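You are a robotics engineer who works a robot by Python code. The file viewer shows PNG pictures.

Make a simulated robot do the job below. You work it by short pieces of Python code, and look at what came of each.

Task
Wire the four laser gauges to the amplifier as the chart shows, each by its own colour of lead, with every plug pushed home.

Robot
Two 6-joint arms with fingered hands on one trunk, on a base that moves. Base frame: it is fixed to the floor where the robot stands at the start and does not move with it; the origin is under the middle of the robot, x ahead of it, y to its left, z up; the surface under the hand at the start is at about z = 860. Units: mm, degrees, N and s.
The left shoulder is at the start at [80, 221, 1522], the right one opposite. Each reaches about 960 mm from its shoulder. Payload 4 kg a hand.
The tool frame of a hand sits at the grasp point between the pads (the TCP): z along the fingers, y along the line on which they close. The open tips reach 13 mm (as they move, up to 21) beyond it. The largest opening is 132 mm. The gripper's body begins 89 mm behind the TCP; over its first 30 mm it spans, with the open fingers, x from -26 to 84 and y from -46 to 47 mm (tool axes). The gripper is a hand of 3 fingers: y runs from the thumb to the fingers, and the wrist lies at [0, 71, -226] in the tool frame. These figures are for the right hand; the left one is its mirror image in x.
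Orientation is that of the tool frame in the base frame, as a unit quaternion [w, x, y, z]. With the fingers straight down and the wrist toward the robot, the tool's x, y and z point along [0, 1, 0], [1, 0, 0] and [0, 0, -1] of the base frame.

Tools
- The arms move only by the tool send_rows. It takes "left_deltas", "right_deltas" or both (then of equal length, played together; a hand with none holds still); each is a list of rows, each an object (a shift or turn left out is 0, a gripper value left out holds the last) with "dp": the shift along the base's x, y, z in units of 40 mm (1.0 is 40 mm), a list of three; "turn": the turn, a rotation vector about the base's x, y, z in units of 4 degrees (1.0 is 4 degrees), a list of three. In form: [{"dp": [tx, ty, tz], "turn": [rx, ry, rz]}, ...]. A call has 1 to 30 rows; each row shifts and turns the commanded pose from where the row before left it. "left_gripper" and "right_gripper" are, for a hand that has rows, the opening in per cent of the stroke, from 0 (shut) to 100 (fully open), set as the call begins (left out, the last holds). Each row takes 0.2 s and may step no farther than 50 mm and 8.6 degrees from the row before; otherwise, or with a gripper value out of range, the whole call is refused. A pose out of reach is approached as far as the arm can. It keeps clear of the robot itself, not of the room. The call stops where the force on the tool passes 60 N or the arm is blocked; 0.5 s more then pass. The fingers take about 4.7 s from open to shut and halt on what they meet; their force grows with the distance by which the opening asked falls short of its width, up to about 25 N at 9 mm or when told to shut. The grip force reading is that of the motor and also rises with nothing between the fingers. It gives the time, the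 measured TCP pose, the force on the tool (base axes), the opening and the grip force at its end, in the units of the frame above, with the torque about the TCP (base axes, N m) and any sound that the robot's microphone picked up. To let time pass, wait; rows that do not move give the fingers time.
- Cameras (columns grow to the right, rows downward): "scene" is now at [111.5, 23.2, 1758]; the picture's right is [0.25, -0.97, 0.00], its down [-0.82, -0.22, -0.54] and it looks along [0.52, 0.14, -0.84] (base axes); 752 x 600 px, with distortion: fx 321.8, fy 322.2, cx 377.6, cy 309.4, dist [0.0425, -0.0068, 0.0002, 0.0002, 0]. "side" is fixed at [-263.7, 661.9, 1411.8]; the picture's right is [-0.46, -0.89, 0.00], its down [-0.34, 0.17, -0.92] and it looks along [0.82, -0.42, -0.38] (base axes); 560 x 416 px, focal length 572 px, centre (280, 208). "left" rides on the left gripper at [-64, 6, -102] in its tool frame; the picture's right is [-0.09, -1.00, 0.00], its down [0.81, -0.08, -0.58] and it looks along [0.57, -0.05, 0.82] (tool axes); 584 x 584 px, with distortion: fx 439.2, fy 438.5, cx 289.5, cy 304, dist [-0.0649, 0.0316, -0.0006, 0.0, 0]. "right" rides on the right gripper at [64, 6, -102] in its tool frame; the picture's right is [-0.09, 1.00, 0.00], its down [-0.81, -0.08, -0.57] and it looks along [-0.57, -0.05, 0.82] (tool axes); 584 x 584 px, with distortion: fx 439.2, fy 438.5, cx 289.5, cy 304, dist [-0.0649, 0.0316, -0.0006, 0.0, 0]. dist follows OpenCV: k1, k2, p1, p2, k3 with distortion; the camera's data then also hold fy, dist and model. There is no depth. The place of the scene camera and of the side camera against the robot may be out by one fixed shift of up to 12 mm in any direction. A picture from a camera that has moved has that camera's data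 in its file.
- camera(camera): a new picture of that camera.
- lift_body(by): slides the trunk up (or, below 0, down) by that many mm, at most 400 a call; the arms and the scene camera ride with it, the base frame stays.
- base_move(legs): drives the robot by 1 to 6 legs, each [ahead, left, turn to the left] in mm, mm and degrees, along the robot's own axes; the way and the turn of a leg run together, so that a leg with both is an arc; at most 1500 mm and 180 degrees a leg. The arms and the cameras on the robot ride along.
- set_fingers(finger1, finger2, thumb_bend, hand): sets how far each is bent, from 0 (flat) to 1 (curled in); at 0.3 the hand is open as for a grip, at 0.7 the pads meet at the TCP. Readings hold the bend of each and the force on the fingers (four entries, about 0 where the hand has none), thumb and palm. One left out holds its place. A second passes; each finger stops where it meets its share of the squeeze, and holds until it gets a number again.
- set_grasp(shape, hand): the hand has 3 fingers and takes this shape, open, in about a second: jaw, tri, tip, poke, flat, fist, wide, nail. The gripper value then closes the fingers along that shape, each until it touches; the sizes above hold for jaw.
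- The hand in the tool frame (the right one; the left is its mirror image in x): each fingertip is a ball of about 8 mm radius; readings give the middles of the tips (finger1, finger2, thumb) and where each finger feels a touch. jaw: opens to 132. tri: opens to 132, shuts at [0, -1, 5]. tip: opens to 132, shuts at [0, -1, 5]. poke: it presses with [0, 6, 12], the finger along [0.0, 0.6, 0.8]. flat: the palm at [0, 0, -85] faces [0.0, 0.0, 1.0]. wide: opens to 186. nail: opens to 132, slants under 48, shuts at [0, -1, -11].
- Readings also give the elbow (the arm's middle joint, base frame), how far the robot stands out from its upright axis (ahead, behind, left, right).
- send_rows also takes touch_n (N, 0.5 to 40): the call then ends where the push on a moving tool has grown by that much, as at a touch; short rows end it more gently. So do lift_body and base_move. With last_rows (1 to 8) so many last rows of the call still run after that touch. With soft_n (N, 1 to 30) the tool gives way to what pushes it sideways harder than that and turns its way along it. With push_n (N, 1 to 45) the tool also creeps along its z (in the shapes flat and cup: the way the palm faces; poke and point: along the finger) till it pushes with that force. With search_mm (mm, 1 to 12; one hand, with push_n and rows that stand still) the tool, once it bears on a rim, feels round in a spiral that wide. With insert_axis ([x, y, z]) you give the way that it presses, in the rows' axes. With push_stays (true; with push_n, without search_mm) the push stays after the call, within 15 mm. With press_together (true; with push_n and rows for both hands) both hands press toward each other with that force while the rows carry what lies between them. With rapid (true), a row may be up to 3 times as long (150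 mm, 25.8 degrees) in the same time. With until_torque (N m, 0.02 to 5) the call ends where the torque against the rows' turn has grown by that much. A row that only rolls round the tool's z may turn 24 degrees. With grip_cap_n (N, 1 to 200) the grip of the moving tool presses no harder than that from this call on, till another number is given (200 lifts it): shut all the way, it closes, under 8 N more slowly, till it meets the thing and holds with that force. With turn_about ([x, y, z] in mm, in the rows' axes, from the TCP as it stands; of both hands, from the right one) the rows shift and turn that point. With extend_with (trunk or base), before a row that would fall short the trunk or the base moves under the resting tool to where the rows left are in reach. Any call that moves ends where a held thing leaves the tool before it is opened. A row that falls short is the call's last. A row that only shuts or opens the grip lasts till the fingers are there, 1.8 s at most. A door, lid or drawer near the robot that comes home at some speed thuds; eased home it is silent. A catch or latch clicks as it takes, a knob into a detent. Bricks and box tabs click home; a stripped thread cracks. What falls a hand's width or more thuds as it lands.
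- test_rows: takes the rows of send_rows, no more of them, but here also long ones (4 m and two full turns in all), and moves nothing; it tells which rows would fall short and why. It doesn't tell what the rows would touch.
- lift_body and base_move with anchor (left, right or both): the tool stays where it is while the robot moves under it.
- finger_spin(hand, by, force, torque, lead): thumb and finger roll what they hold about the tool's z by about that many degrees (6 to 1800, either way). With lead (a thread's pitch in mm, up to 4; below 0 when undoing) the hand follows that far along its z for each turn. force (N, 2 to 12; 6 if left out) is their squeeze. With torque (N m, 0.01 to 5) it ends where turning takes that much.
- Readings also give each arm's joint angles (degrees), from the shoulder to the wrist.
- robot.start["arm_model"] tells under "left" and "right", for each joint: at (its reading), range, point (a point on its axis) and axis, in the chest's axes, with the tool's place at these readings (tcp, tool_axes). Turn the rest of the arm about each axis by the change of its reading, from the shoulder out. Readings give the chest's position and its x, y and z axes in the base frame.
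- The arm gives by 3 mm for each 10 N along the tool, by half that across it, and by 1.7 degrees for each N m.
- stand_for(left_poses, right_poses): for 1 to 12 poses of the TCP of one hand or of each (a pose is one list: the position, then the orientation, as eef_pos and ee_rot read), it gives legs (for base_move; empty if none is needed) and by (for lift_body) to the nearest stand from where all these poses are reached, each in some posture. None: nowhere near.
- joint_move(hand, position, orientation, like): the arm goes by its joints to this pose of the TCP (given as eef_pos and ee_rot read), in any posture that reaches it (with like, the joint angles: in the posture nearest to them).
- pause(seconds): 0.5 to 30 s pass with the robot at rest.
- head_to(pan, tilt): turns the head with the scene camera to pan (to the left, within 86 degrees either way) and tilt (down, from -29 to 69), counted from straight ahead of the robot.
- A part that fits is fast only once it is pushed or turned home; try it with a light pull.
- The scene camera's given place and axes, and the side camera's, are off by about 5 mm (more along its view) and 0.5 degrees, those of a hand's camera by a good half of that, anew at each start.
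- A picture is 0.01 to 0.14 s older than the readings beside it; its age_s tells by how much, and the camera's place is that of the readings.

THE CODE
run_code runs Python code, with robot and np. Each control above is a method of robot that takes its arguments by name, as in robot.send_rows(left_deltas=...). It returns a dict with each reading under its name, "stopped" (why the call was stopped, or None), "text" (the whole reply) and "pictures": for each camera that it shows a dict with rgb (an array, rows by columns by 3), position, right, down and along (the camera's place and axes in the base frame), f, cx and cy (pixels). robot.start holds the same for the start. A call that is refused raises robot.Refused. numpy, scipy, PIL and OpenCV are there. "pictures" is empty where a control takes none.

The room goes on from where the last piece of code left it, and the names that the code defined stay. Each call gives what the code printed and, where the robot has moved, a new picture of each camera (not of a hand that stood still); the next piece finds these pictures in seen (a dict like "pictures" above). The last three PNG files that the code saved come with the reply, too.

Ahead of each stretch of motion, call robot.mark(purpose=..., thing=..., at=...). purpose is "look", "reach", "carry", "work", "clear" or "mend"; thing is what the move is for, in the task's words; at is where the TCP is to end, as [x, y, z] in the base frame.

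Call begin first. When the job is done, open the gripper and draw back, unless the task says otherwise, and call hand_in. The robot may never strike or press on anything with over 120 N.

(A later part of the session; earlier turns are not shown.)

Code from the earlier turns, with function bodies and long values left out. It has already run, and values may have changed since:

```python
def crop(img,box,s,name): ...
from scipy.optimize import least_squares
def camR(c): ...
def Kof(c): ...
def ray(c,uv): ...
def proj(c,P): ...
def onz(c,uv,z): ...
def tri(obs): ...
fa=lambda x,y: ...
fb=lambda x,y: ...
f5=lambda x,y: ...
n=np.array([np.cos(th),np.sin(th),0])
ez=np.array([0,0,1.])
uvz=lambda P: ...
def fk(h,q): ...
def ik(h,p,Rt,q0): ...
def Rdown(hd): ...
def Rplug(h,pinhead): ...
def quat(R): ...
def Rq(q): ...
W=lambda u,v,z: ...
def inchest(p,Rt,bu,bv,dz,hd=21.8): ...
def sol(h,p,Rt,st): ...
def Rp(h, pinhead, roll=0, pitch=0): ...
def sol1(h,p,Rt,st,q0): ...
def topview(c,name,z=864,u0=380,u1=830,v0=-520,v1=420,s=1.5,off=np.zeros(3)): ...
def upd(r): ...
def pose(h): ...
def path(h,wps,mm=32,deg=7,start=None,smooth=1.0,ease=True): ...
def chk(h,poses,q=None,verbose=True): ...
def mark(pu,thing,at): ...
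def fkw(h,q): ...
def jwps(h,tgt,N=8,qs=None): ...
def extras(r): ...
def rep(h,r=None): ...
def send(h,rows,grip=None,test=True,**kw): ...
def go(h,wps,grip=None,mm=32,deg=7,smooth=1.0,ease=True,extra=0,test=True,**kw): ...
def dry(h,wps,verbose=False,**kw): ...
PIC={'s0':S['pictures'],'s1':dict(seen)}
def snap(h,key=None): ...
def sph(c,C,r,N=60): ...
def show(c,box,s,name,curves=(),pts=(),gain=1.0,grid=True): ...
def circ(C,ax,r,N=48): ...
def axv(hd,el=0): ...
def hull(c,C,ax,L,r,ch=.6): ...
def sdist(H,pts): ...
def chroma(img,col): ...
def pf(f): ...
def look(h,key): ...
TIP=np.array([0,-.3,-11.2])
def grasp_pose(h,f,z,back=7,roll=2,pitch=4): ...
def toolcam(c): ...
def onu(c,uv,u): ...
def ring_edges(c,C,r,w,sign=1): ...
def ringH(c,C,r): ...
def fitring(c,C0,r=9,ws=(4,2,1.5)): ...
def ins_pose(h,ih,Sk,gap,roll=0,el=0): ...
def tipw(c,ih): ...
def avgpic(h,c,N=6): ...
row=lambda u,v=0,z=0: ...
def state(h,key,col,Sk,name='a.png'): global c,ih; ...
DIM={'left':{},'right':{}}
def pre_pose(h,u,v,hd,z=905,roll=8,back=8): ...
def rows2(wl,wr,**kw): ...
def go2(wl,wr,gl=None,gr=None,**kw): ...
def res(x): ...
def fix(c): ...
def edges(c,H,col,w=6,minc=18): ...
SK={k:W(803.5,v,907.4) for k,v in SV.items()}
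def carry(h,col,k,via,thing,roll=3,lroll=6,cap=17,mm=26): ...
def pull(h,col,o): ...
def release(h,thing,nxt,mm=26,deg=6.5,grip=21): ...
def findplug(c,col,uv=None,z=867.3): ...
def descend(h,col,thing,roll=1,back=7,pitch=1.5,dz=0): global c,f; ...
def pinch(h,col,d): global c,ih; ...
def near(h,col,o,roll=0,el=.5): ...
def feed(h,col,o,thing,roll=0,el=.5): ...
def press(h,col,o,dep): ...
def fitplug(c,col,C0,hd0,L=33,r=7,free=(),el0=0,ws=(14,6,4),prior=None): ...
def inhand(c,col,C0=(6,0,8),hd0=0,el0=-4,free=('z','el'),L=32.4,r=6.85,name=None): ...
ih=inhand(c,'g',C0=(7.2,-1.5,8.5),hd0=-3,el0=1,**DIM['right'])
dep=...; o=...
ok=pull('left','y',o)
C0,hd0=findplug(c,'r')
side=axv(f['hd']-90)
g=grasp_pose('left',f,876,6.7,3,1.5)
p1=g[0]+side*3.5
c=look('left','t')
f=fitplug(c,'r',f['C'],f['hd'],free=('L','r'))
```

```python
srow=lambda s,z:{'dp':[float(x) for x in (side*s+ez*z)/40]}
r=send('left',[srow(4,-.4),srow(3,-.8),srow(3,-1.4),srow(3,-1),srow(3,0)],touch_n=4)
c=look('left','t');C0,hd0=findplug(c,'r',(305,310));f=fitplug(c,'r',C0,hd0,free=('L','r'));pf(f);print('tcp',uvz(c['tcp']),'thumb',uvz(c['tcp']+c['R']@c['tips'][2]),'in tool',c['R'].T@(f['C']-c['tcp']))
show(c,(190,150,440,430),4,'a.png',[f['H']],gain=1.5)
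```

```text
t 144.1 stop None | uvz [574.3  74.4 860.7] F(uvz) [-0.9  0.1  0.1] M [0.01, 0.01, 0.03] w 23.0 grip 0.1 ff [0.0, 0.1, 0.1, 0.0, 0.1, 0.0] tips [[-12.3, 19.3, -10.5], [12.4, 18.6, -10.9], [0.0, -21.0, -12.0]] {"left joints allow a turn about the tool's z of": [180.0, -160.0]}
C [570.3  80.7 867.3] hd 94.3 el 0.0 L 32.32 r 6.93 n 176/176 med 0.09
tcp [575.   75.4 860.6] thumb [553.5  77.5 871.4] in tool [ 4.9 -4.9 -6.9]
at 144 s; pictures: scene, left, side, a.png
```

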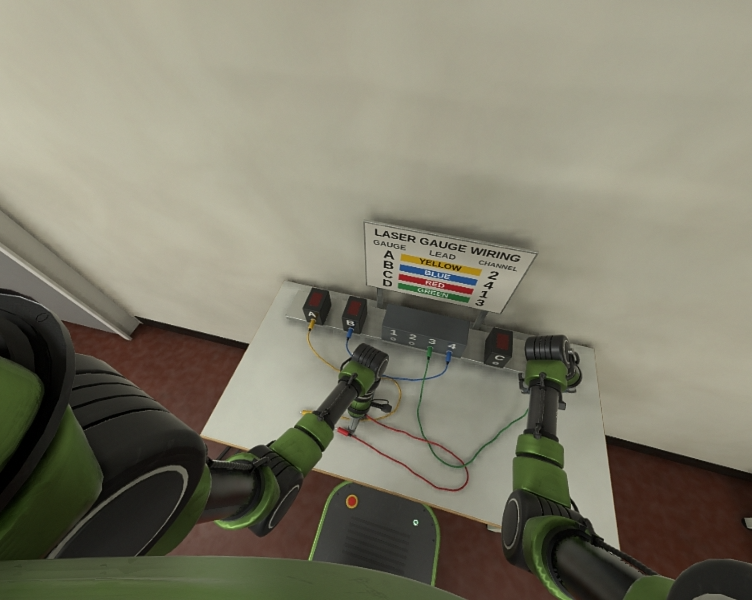

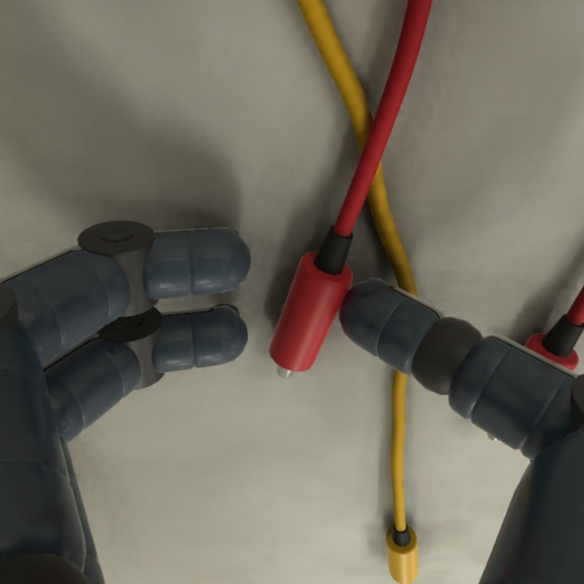

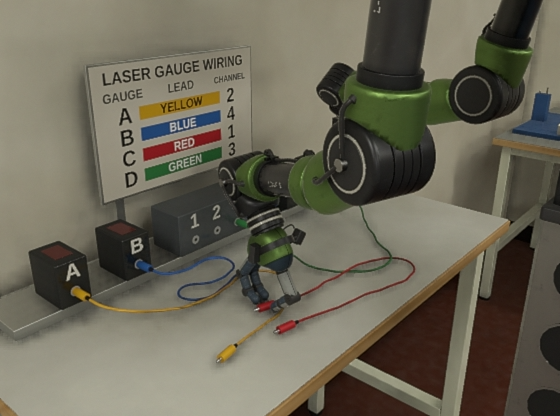

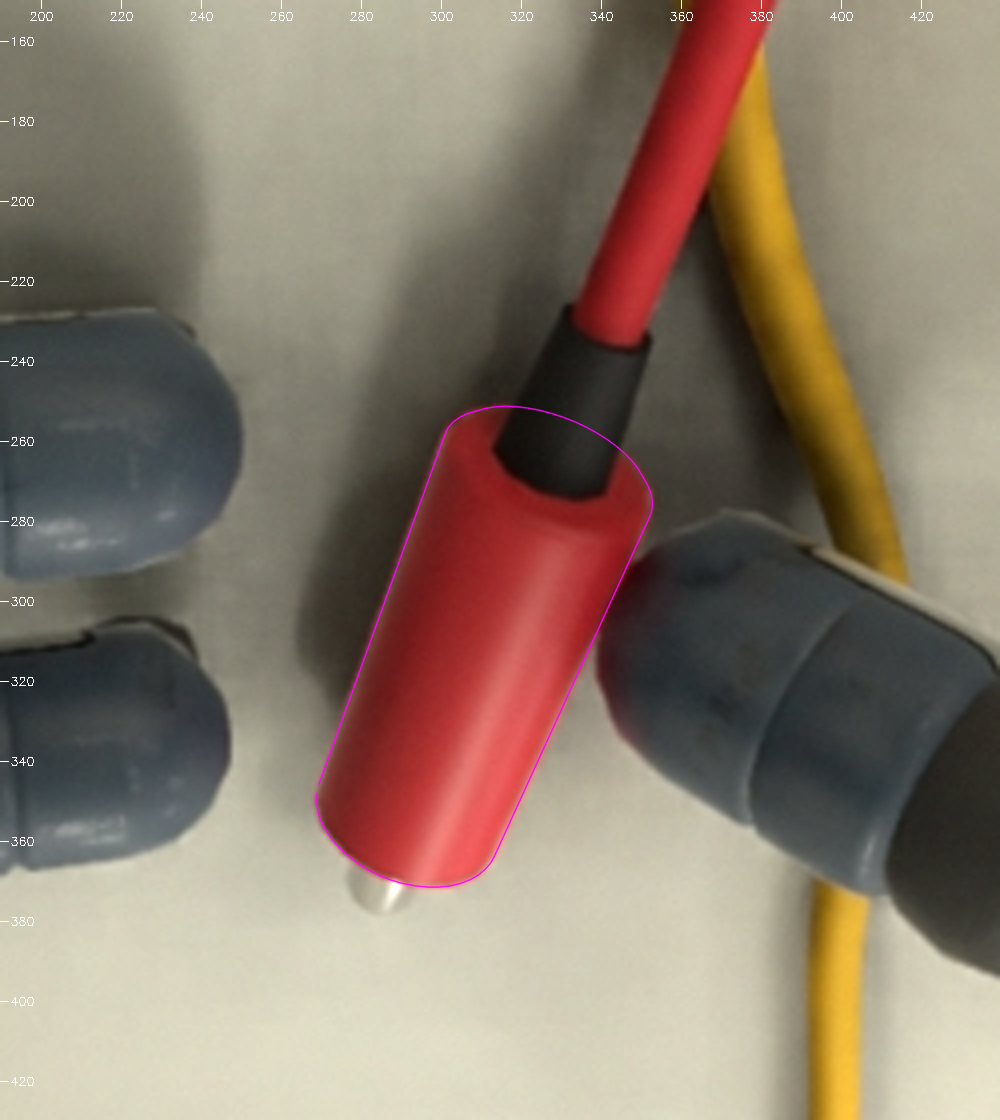

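```python
g=grasp_pose('left',f,871.8,6.7,1.5,1.5);p1=g[0]+axv(f['hd']-90)*1.5
go('left',[(p1,g[1])],mm=5,deg=4)
c=look('left','t');f=fitplug(c,'r',f['C'],f['hd'],free=('L','r'));pf(f)
g=grasp_pose('left',f,871.8,6.7,1.5,1.5);d=(g[0]+g[1]@TIP)-(c['tcp']+c['R']@TIP);print(uvz(d));a=axv(f['hd']);d=a*(d@a)
print(pinch('left','r',d))
```

```text
t 145.9 stop None | uvz [571.8  74.5 860.5] F(uvz) [-0.5 -0.1  0.3] M [-0.01, -0.02, -0.01] w 23.0 grip 0.1 ff [0.0, 0.0, 0.1, 0.0, 0.0, 0.0] tips [[-12.3, 19.3, -10.5], [12.4, 18.6, -10.9], [0.0, -21.0, -12.0]] {"left joints allow a turn about the tool's z of": [180.0, -170.0]}
C [569.9  81.3 867.3] hd 94.0 el 0.0 L 32.39 r 6.95 n 187/187 med 0.11
[-3.   0.4 -0.1]
t 147.1 stop None | uvz [571.   73.6 858.7] F(uvz) [-2.   0.7  4.4] M [-0.02, 0.1, 0.01] w 23.3 grip 0.1 ff [0.0, 0.1, 0.0, 0.0, 4.2, 0.0] tips [[-12.3, 19.3, -10.5], [12.4, 18.6, -10.9], [-0.6, -20.4, -11.9]] {'left_mean force': [-0.36, -0.26, 1.63], 'left_touch': [None, None, [-4.9, -19.1, -1.4]], 'right_mean force': [-0.05, 0.05, 0.19], "left joints allow a turn about the tool's z of": [180.0, -170.0]}
t 148.5 stop None | uvz [571.3  73.7 858.3] F(uvz) [-0.5  0.3  0.5] M [-0.02, 0.0, -0.01] w 10.6 grip 5.1 ff [1.9, 2.0, 0.0, 0.1, 5.5, 0.0] tips [[-11.8, 11.4, -10.9], [11.9, 12.2, -11.4], [-0.4, -13.4, -13.0]] {'left_mean force': [-0.49, -0.01, 1.95], 'left_touch': [[-7.6, 6.3, -10.3], [10.9, 5.6, -9.8], [-1.0, -8.0, -9.4]], 'right_mean force': [-0.05, 0.0, -0.08], "left joints allow a turn about the tool's z of": [180.0, -170.0]}
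in hand C [5.8 1.2 9.9] yaw 2.0 el -3.4 n 93/93 med 0.12
True
at 149 s; pictures: scene, left, side, a.png
```

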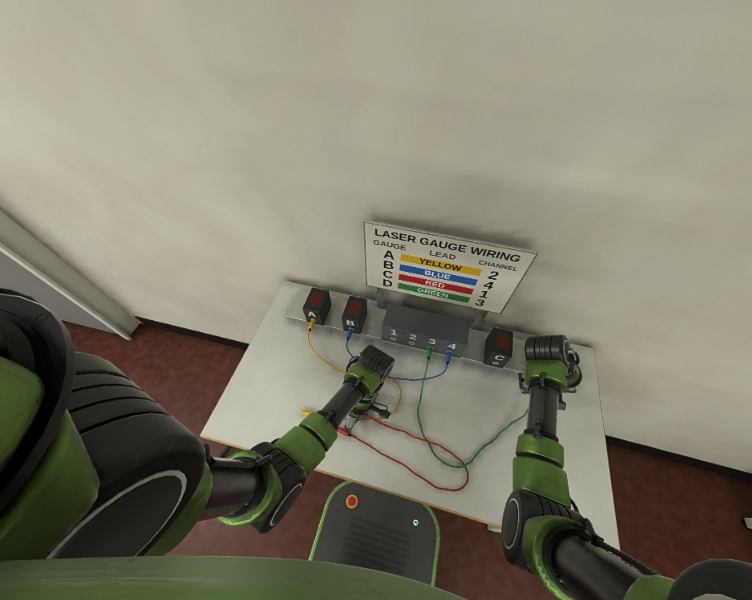

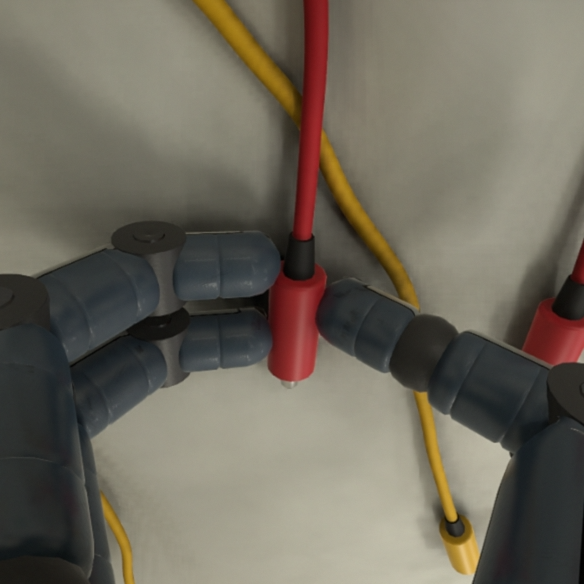

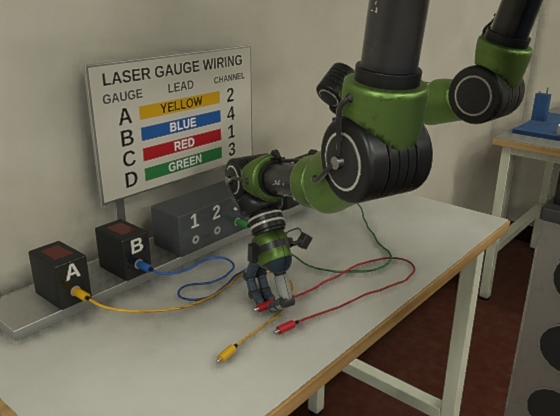

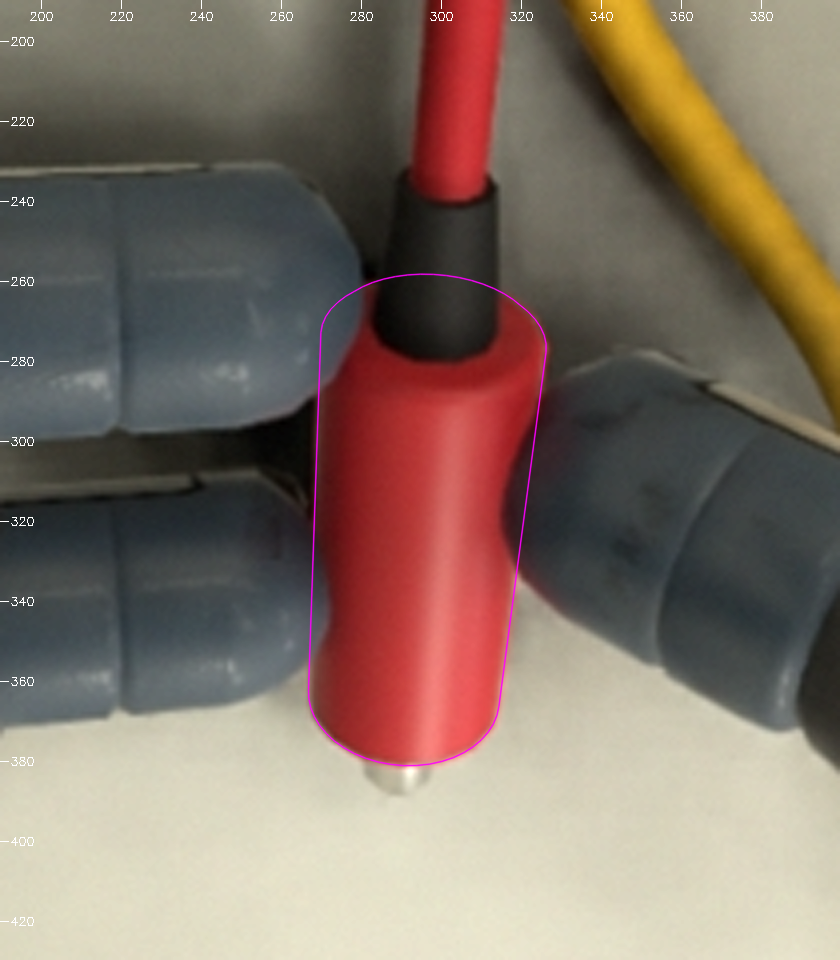

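```python
o=carry('left','r','1',[(W(635,55,925),Rp('left',60,11)),(W(700,40,922),Rp('left',28,4))],'red plug to channel 1',roll=1,lroll=7,cap=12)
if np.linalg.norm(o-SK['1'])<8 and abs(ih['el'])<10: o=near('left','r',o,roll=1,el=1)
```

```text
18 [-21.9  26.4   0.   45.5 -37.4 -85.7 -61.1]
t 152.9 stop None | uvz [739.4  33.3 899.4] F(uvz) [ 0.1 -0.1 -1.2] M [0.02, -0.01, -0.02] w 9.3 grip 8.1 ff [3.9, 3.4, 0.0, 0.1, 7.6, 0.0] tips [[-11.8, 11.4, -10.9], [11.9, 12.2, -11.4], [0.0, -12.6, -12.5]] {'left_touch': [[-7.7, 7.8, -10.1], [10.8, 6.2, -10.1], [0.0, -7.1, -11.1]], "left joints allow a turn about the tool's z of": [100.0, -250.0]}
in hand C [7.1 1.2 8.6] yaw 3.9 el -1.1 n 94/94 med 0.14
pin tip [771.9  35.3 909.2] yaw 2.1 el 2.2
ring [803.9  35.9 905.8] 72 0.08 off [32.   0.7 -3.4]
pin tip [771.9  35.3 909.2] yaw 2.1 el 2.2
t 154.2 stop None | uvz [769.4  36.4 898. ] F(uvz) [ 0.1 -0.3 -1.2] M [0.01, 0.01, 0.03] w 9.3 grip 8.2 ff [3.8, 3.4, 0.0, 0.1, 7.6, 0.0] tips [[-11.8, 11.4, -10.9], [11.9, 12.2, -11.4], [0.0, -12.6, -12.5]] {'left_touch': [[-8.0, 7.6, -10.1], [11.3, 6.7, -10.3], [-1.4, -7.1, -11.4]], "left joints allow a turn about the tool's z of": [90.0, -250.0]}
in hand C [7.  1.2 8.6] yaw 3.9 el -1.0 n 94/94 med 0.09
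pin tip [800.4  36.9 907.5] yaw 0.2 el 1.3
ring [804.5  35.9 907.1] 57 0.08 off [ 4.1 -1.  -0.4]
at 154 s; pictures: scene, left, side, a.png
```

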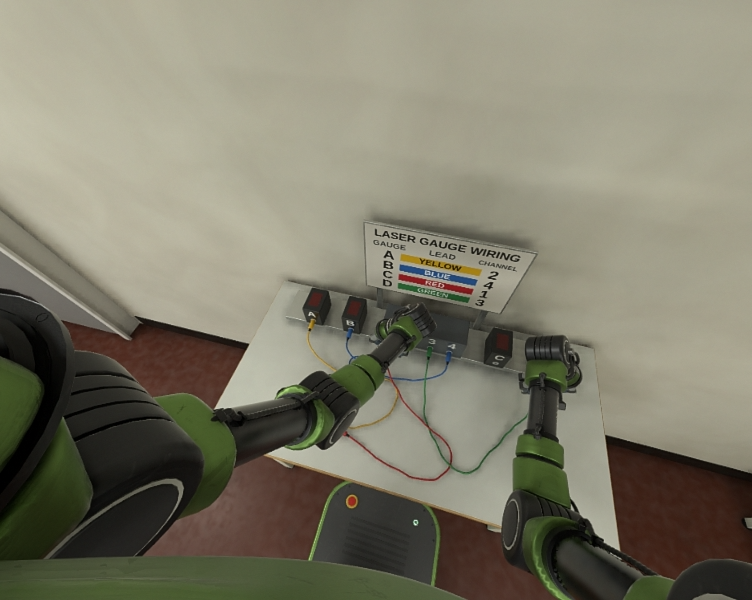

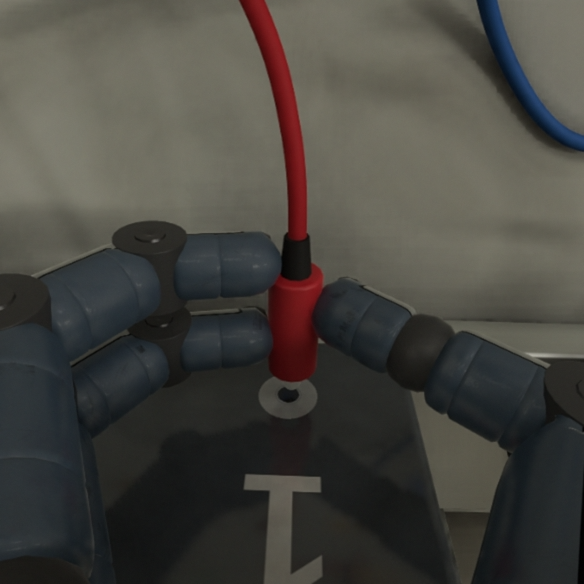

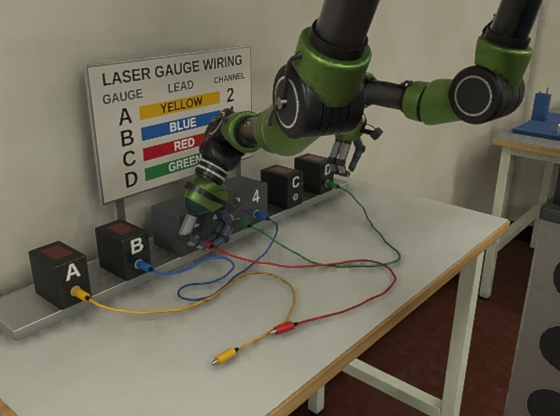

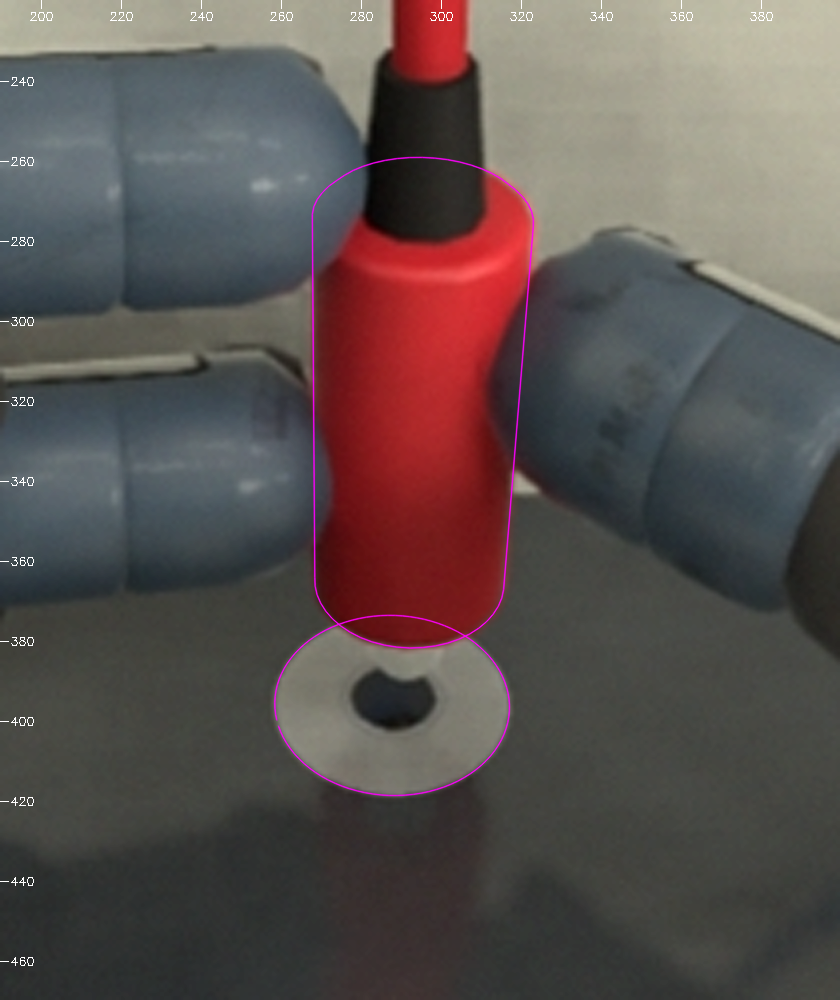

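```python
o,dep=feed('left','r',o,'red plug into channel 1',roll=1,el=1.2)
if dep>2.5: o,dep,r=press('left','r',o,dep)
topview(snap('side'),'b.png',z=876,off=W(-3,2,0));
```

```text
pin tip [800.4  36.9 907.5] yaw 0.2 el 1.3
t 156.0 stop stopped in row 6 (left hand): the force on the tool changed by as much as was asked; the commanded pose now lies on the row's line, as far along as the tool got | uvz [776.4  33.4 896.7] F(uvz) [-0.9 -0.5  0.7] M [0.0, 0.0, -0.01] w 9.0 grip 12.5 ff [4.9, 4.0, 0.1, 0.1, 9.1, 0.0] tips [[-11.6, 11.3, -10.5], [11.8, 11.7, -11.0], [0.0, -12.6, -12.5]] {'left_touch': [[-6.4, 7.5, -10.6], [10.5, 5.1, -11.3], [0.9, -6.8, -12.1]], "left joints allow a turn about the tool's z of": [90.0, -250.0], 'stopped in row 6 (left hand)': "the force on the tool changed by as much as was asked; the commanded pose now lies on the row's line, as far along as the tool got"}
in hand C [7.2 1.5 9.1] yaw 6.3 el 0.7 n 98/99 med 0.18
pin tip [807.9  36.1 907.1] yaw 2.1 el 2.8
ring [804.   35.9 906.6] 47 0.05 off [-3.8 -0.2 -0.4]
pin tip [807.9  36.1 907.1] yaw 2.1 el 2.8
depth 3.8
t 158.1 stop None | uvz [780.3  34.2 896.1] F(uvz) [-11.1  -1.7   1.1] M [0.05, -0.12, -0.03] w 8.9 grip 17.6 ff [10.3, 8.0, 0.1, 0.0, 15.1, 0.0] tips [[-12.3, 11.5, -11.7], [11.8, 11.7, -11.0], [-0.2, -11.6, -14.1]] {'left_touch': [[-8.8, 8.0, -11.4], [10.6, 6.0, -11.2], [1.1, -6.3, -12.4]], "left joints allow a turn about the tool's z of": [90.0, -50.0], 'heard': 'snap'}
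in hand C [7.  1.3 9.3] yaw 6.9 el 2.3 n 95/95 med 0.12
pin tip [812.4  36.7 907.4] yaw 2.7 el 4.3
ring [804.   36.3 906.9] 42 0.08 off [-8.3 -0.4 -0.5]
pin tip [812.4  36.7 907.4] yaw 2.7 el 4.3
depth 8.3 heard snap
at 158 s; pictures: scene, left, side, a.png, b.png
```

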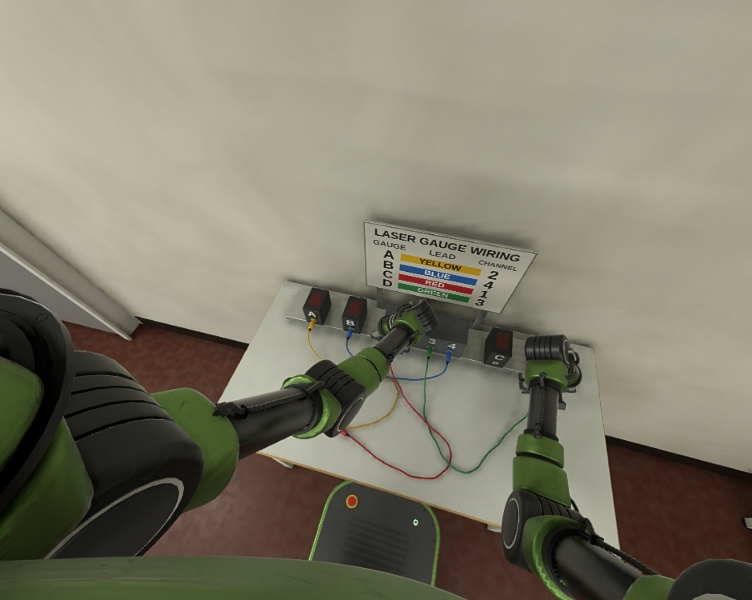

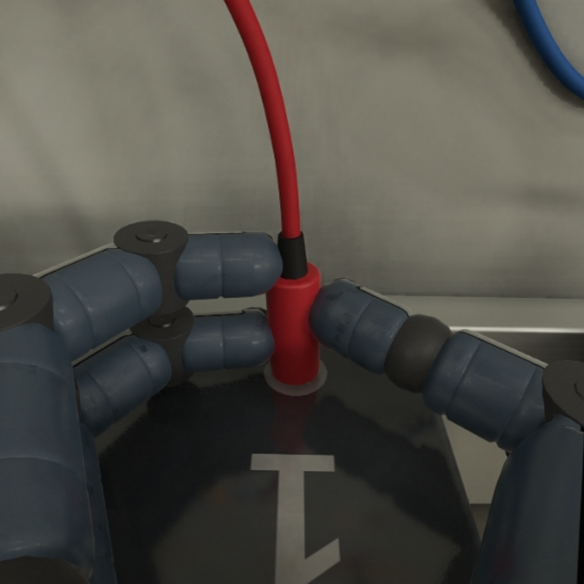

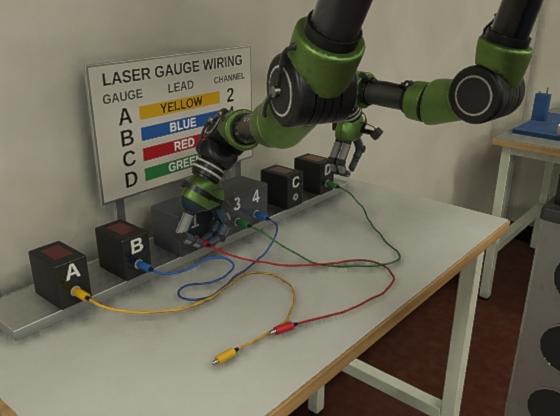

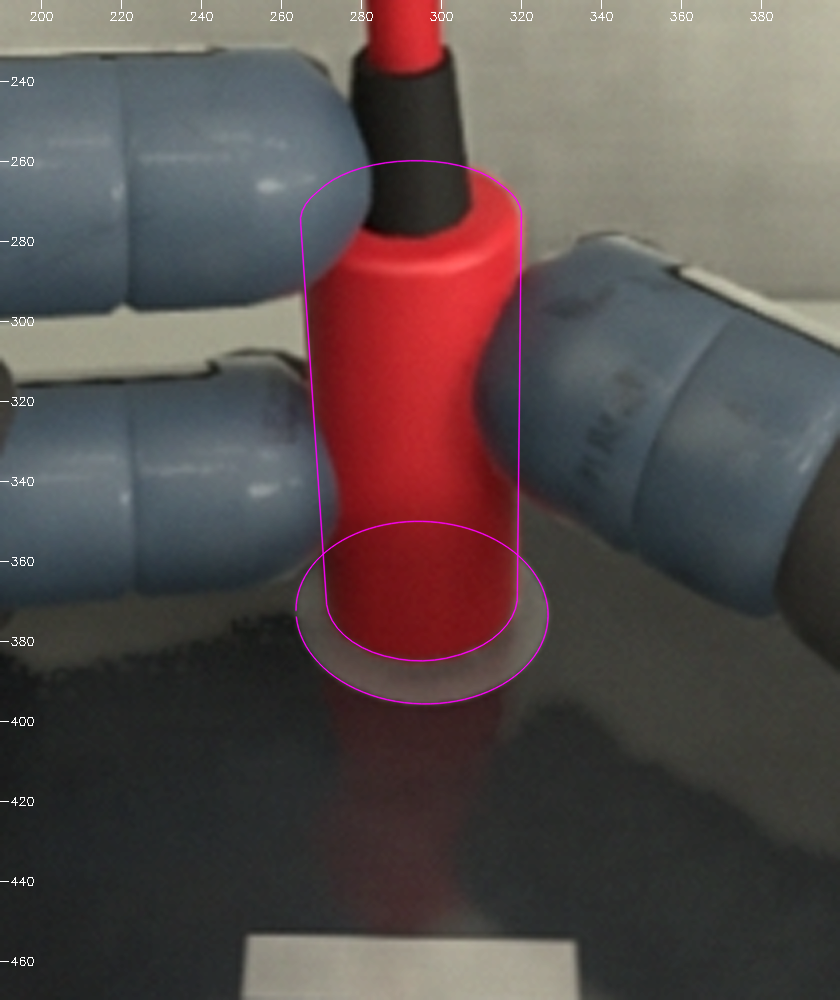

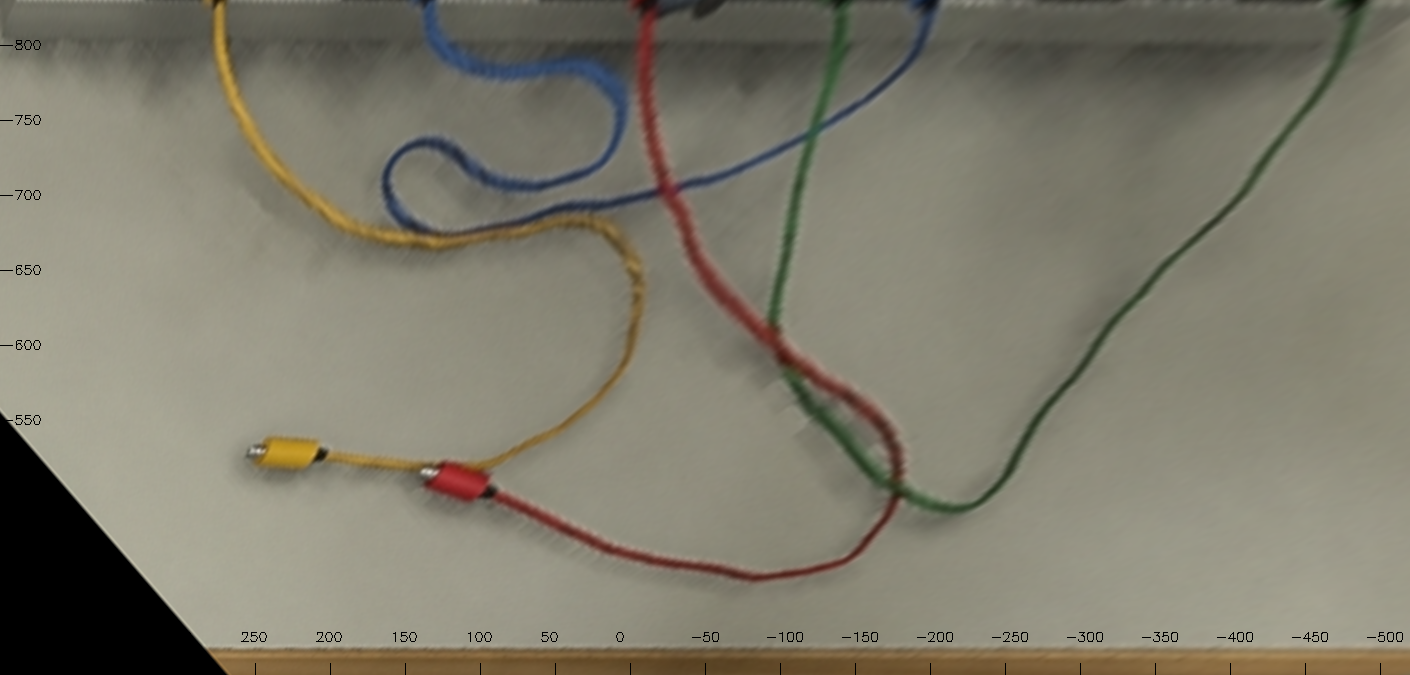

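```python
r=send('left',[row(1,.35,.45)]*3,touch_n=12)
o=state('left','t','r',o)
```

```text
t 159.0 stop None | uvz [781.   36.  896.8] F(uvz) [-13.3  -2.3   0.8] M [0.07, -0.12, -0.06] w 8.9 grip 18.0 ff [12.0, 7.7, 0.0, 0.0, 14.4, 0.1] tips [[-12.3, 11.5, -11.7], [11.8, 11.7, -11.0], [-0.2, -11.6, -14.1]] {'left_touch': [[-7.8, 8.2, -11.4], [11.9, 5.6, -11.1], [1.5, -6.3, -12.1]], "left joints allow a turn about the tool's z of": [90.0, -40.0]}
in hand C [6.9 1.1 8.7] yaw 5.8 el 0.6 n 91/91 med 0.12
pin tip [813.2  37.2 907.4] yaw 1.5 el 2.4
ring [803.4  36.9 907.1] 42 0.07 off [-9.8 -0.3 -0.3]
at 159 s; pictures: scene, side, a.png
```

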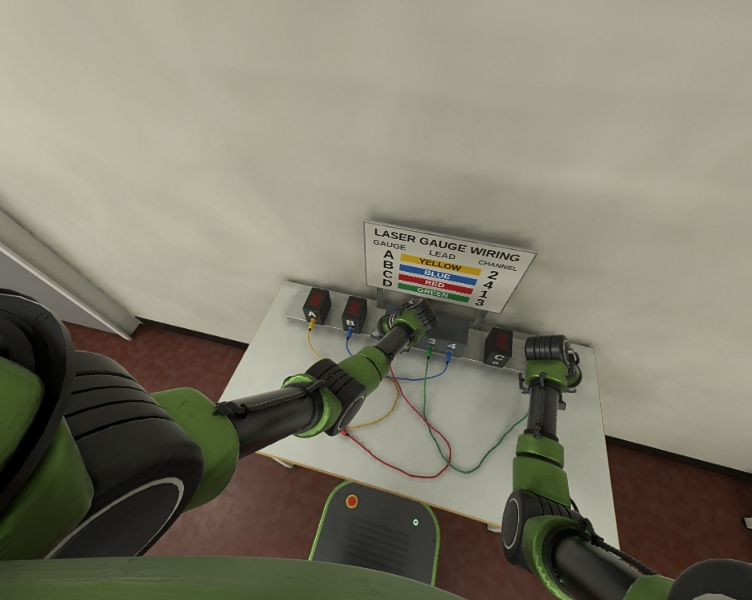

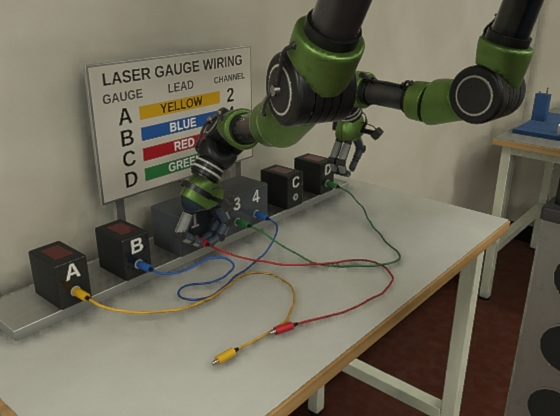

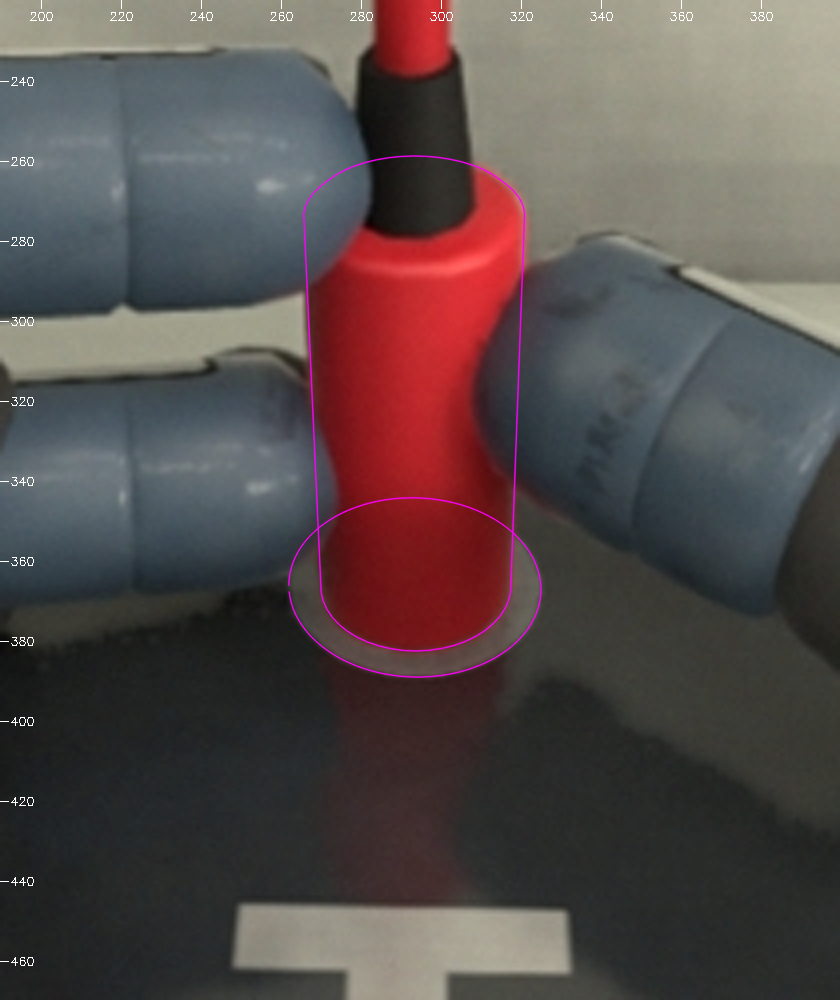

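```python
ok=pull('left','r',o)
if ok:
    nx=[(W(730,60,950),Rp('left',32,6)),(W(610,165,940),Rp('left',75,17)),pre_pose('left',526,225,112,906,13,7)]
    w=release('left','red plug in channel 1',nx)
    mark('reach','yellow lead, second plug',nx[-1][0]);go('left',w,mm=28,deg=6.5)
    topview(snap('scene'),'b.png',off=W(7,0,0))
def gapof(c,col,Sk,name=None):
    g=fitring(c,Sk,9.15);C=g['C']
    Hf=lambda x:hull(c,C-n*x[0]-axv(21.8+x[1],x[2])*16.2,axv(21.8+x[1],x[2]),32.4,6.88)
    x=np.zeros(3)
    for w in (5,3,3):
        E=edges(c,Hf(x),col,w,minc=12);s=least_squares(lambda x:sdist(Hf(x),E),x,loss='cauchy',f_scale=.5);x=s.x
    print(col,'ring',uvz(C),len(g['E']),'gap %.2f yaw %.1f el %.1f'%tuple(x),len(E),'med %.2f'%np.median(abs(s.fun)))
    if name:
        m=proj(c,C).astype(int);show(c,(max(0,m[0]-70),max(0,m[1]-110),m[0]+70,m[1]+40),6,name,[g['H'],Hf(x)],gain=1.6)
gapof(PIC['L15'],'b',SK['B'],'c.png');gapof(PIC['L14'],'b',SK['B'])
```

```text
t 160.4 stop None | uvz [780.6  35.7 898.2] F(uvz) [ 4.7 -2.  -1.2] M [-0.01, 0.06, -0.06] w 8.2 grip 18.0 ff [7.4, 7.9, 0.0, 0.0, 13.6, 0.0] tips [[-12.6, 10.5, -11.0], [11.8, 11.7, -11.0], [0.0, -12.4, -12.2]] {'left_touch': [[-8.2, 6.7, -10.0], [11.3, 5.8, -9.8], [-0.4, -5.9, -11.7]], "left joints allow a turn about the tool's z of": [90.0, -250.0]}
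in hand C [7.8 1.1 8.1] yaw 5.1 el -1.2 n 91/91 med 0.12
pin tip [813.1  37.2 907.2] yaw 0.8 el 0.9
ring [803.2  37.  907.1] 39 0.06 off [-9.9 -0.3 -0.1]
pin tip [813.1  37.2 907.2] yaw 0.8 el 0.9
PULL 4.7 depth 9.9 None
t 162.4 stop None | uvz [780.5  35.7 898.2] F(uvz) [ 0.4 -0.4  0.2] M [0.01, 0.03, -0.01] w 27.6 grip 0.1 ff [0.0, 0.0, 0.1, 0.0, 0.1, 0.0] tips [[-12.0, 20.5, -11.4], [11.8, 21.4, -10.3], [0.3, -23.4, -13.1]] {'left_mean force': [0.27, -0.3, -0.26], 'right_mean force': [-0.27, -0.02, 0.03], "left joints allow a turn about the tool's z of": [90.0, -60.0]}
t 166.5 stop None | uvz [525.4 217.9 894.3] F(uvz) [-0.   0.2 -0.4] M [0.01, 0.03, 0.0] w 27.1 grip 0.1 ff [0.0, 0.0, 0.0, 0.0, 0.0, 0.0] tips [[-12.0, 20.5, -11.4], [11.8, 21.4, -10.3], [0.3, -23.4, -13.1]] {"left joints allow a turn about the tool's z of": [150.0, -100.0]}
b ring [801.7 175.8 908.8] 37 gap 0.25 yaw 1.3 el -1.1 127 med 0.15
b ring [803.9 176.4 907.3] 40 gap -0.01 yaw 1.4 el -0.7 85 med 0.13
at 167 s; pictures: scene, left, side, a.png, b.png, c.png
```

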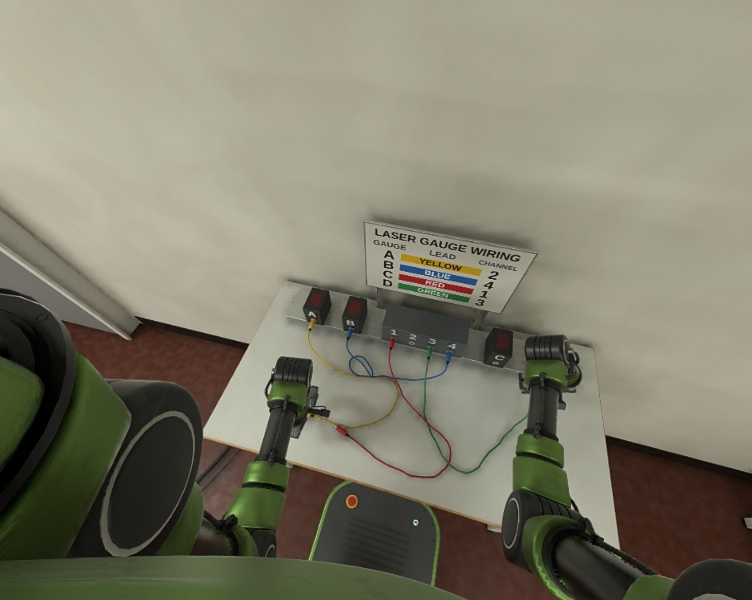

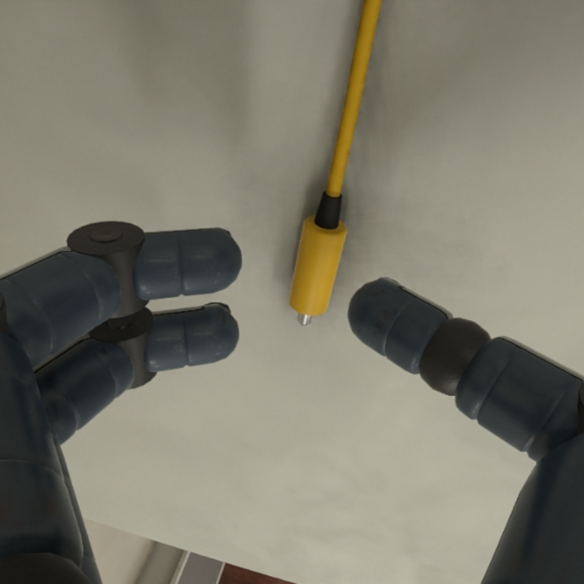

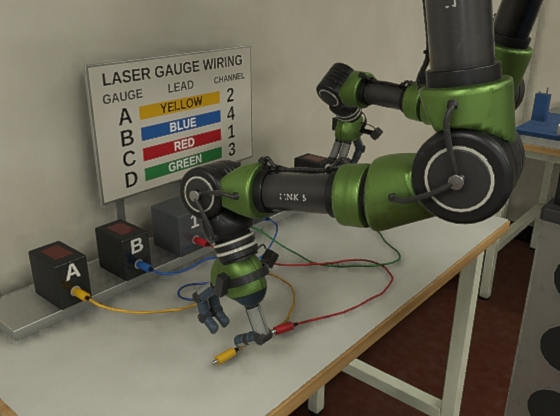

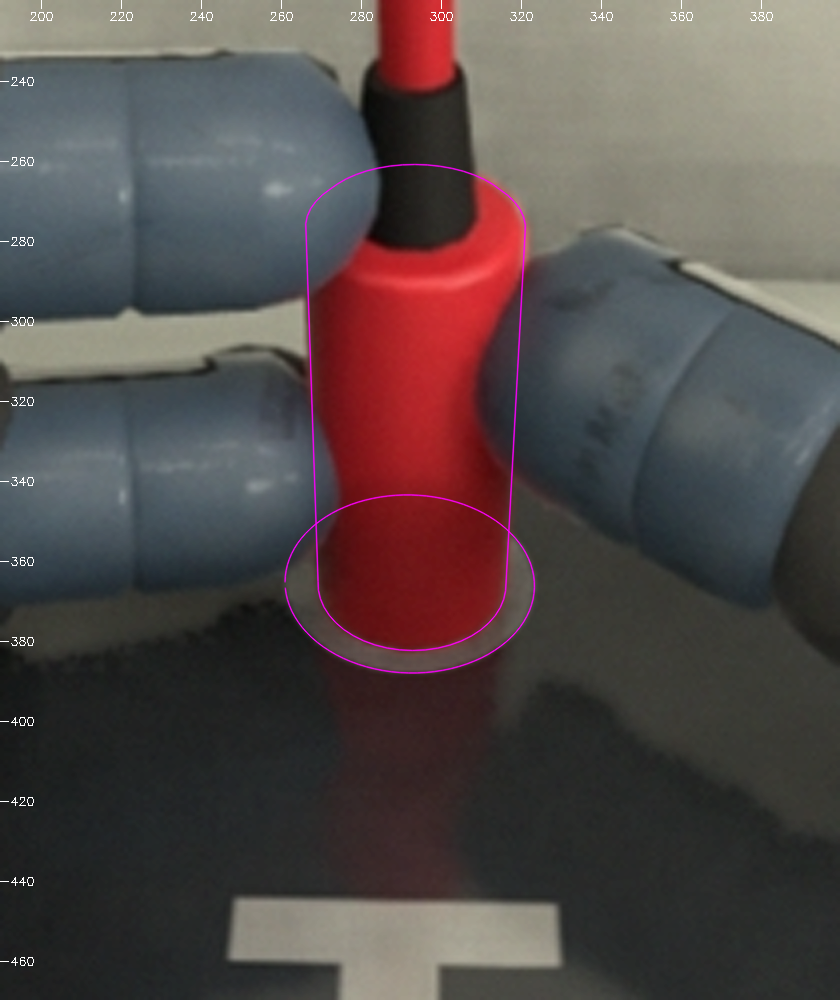

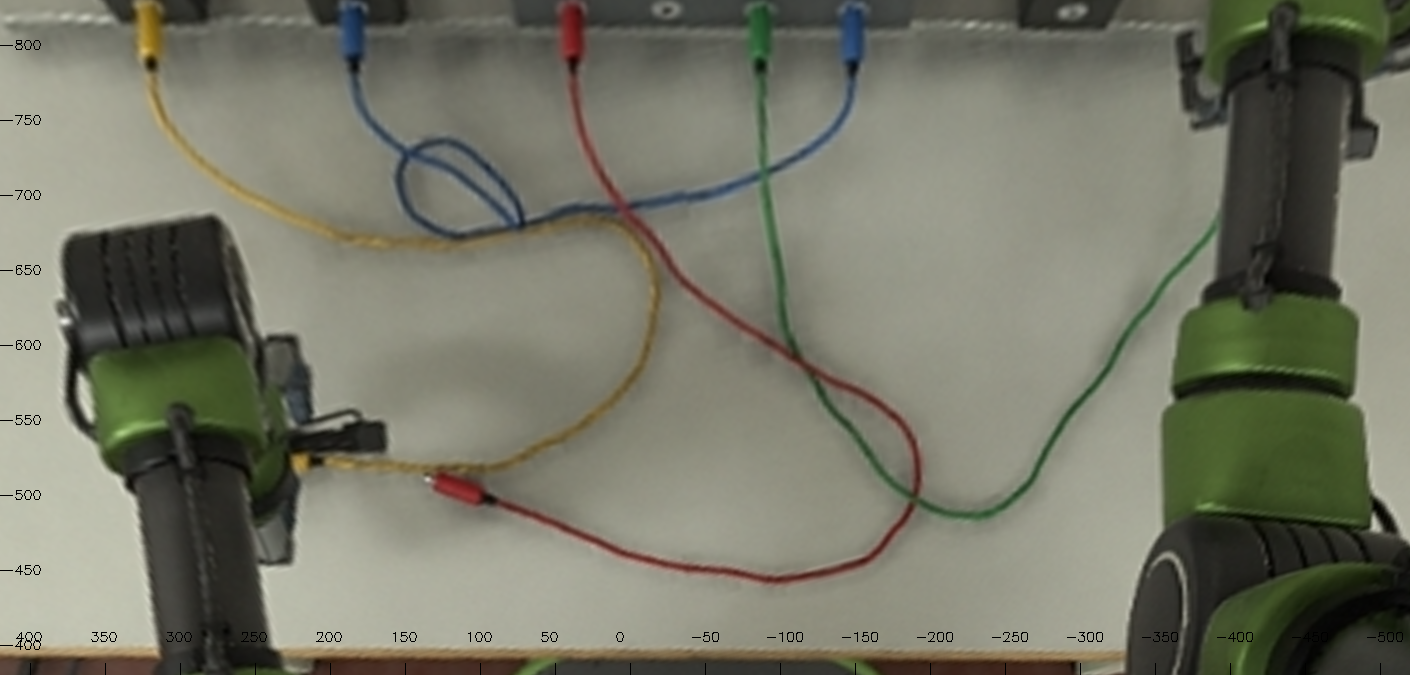

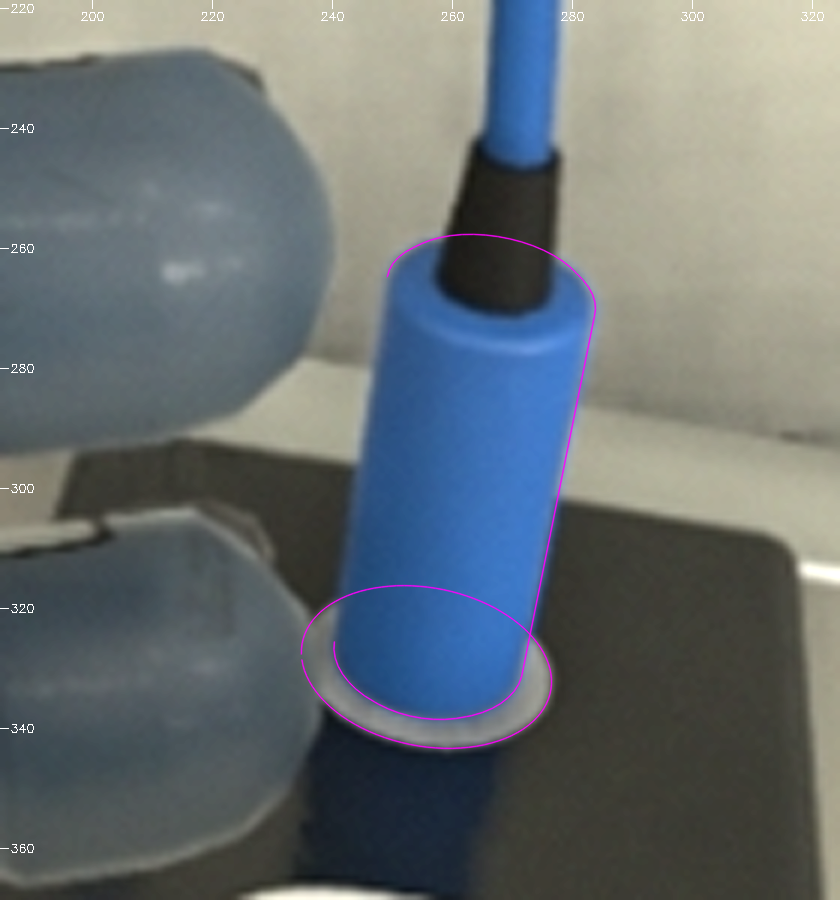

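```python
d=descend('left','y','yellow lead, second plug',back=6.6,roll=2)
print(pinch('left','y',d))
```

```text
C [522.6 228.  867.3] hd 108.4 el 0.0 L 32.43 r 6.91 n 157/157 med 0.06
t 168.0 stop None | uvz [524.  222.6 861. ] F(uvz) [-0.4 -1.   0. ] M [0.04, 0.0, 0.04] w 27.1 grip 0.0 ff [0.0, 0.0, 0.0, 0.0, 0.0, 0.0] tips [[-12.0, 20.5, -11.4], [11.8, 21.4, -10.3], [0.3, -23.4, -13.1]] {"left joints allow a turn about the tool's z of": [150.0, -140.0]}
C [523.4 227.3 867.3] hd 108.3 el 0.0 L 32.56 r 6.95 n 189/189 med 0.11
rest [-1.4 -1.8  0.4]
t 169.0 stop None | uvz [522.1 221.5 859. ] F(uvz) [-0.2 -0.   2.2] M [0.02, 0.06, -0.04] w 27.2 grip 0.0 ff [0.0, 0.0, 0.1, 0.0, 2.4, 0.1] tips [[-12.0, 20.5, -11.4], [11.8, 21.4, -10.3], [0.3, -23.4, -13.1]] {'left_mean force': [-0.41, 0.22, 0.53], 'left_touch': [None, None, [-4.7, -21.8, -1.0]], 'right_mean force': [0.24, 0.1, -0.06], "left joints allow a turn about the tool's z of": [150.0, -140.0]}
t 171.5 stop None | uvz [523.  221.4 858.1] F(uvz) [-0.1  0.8  3.3] M [-0.02, -0.03, -0.02] w 10.4 grip 4.7 ff [1.6, 2.3, 0.0, 0.0, 4.8, 0.0] tips [[-12.2, 13.1, -10.9], [12.1, 13.6, -11.3], [0.0, -13.2, -13.3]] {'left_mean force': [-0.43, 0.34, 2.62], 'left_touch': [[-8.2, 7.1, -11.3], [11.5, 6.1, -10.3], [-0.2, -6.8, -10.3]], 'right_mean force': [-0.37, -0.15, -0.01], "left joints allow a turn about the tool's z of": [150.0, -140.0]}
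in hand C [6.7 0.8 9. ] yaw 2.8 el -1.3 n 108/109 med 0.10
True
at 172 s; pictures: scene, left, side, a.png
```

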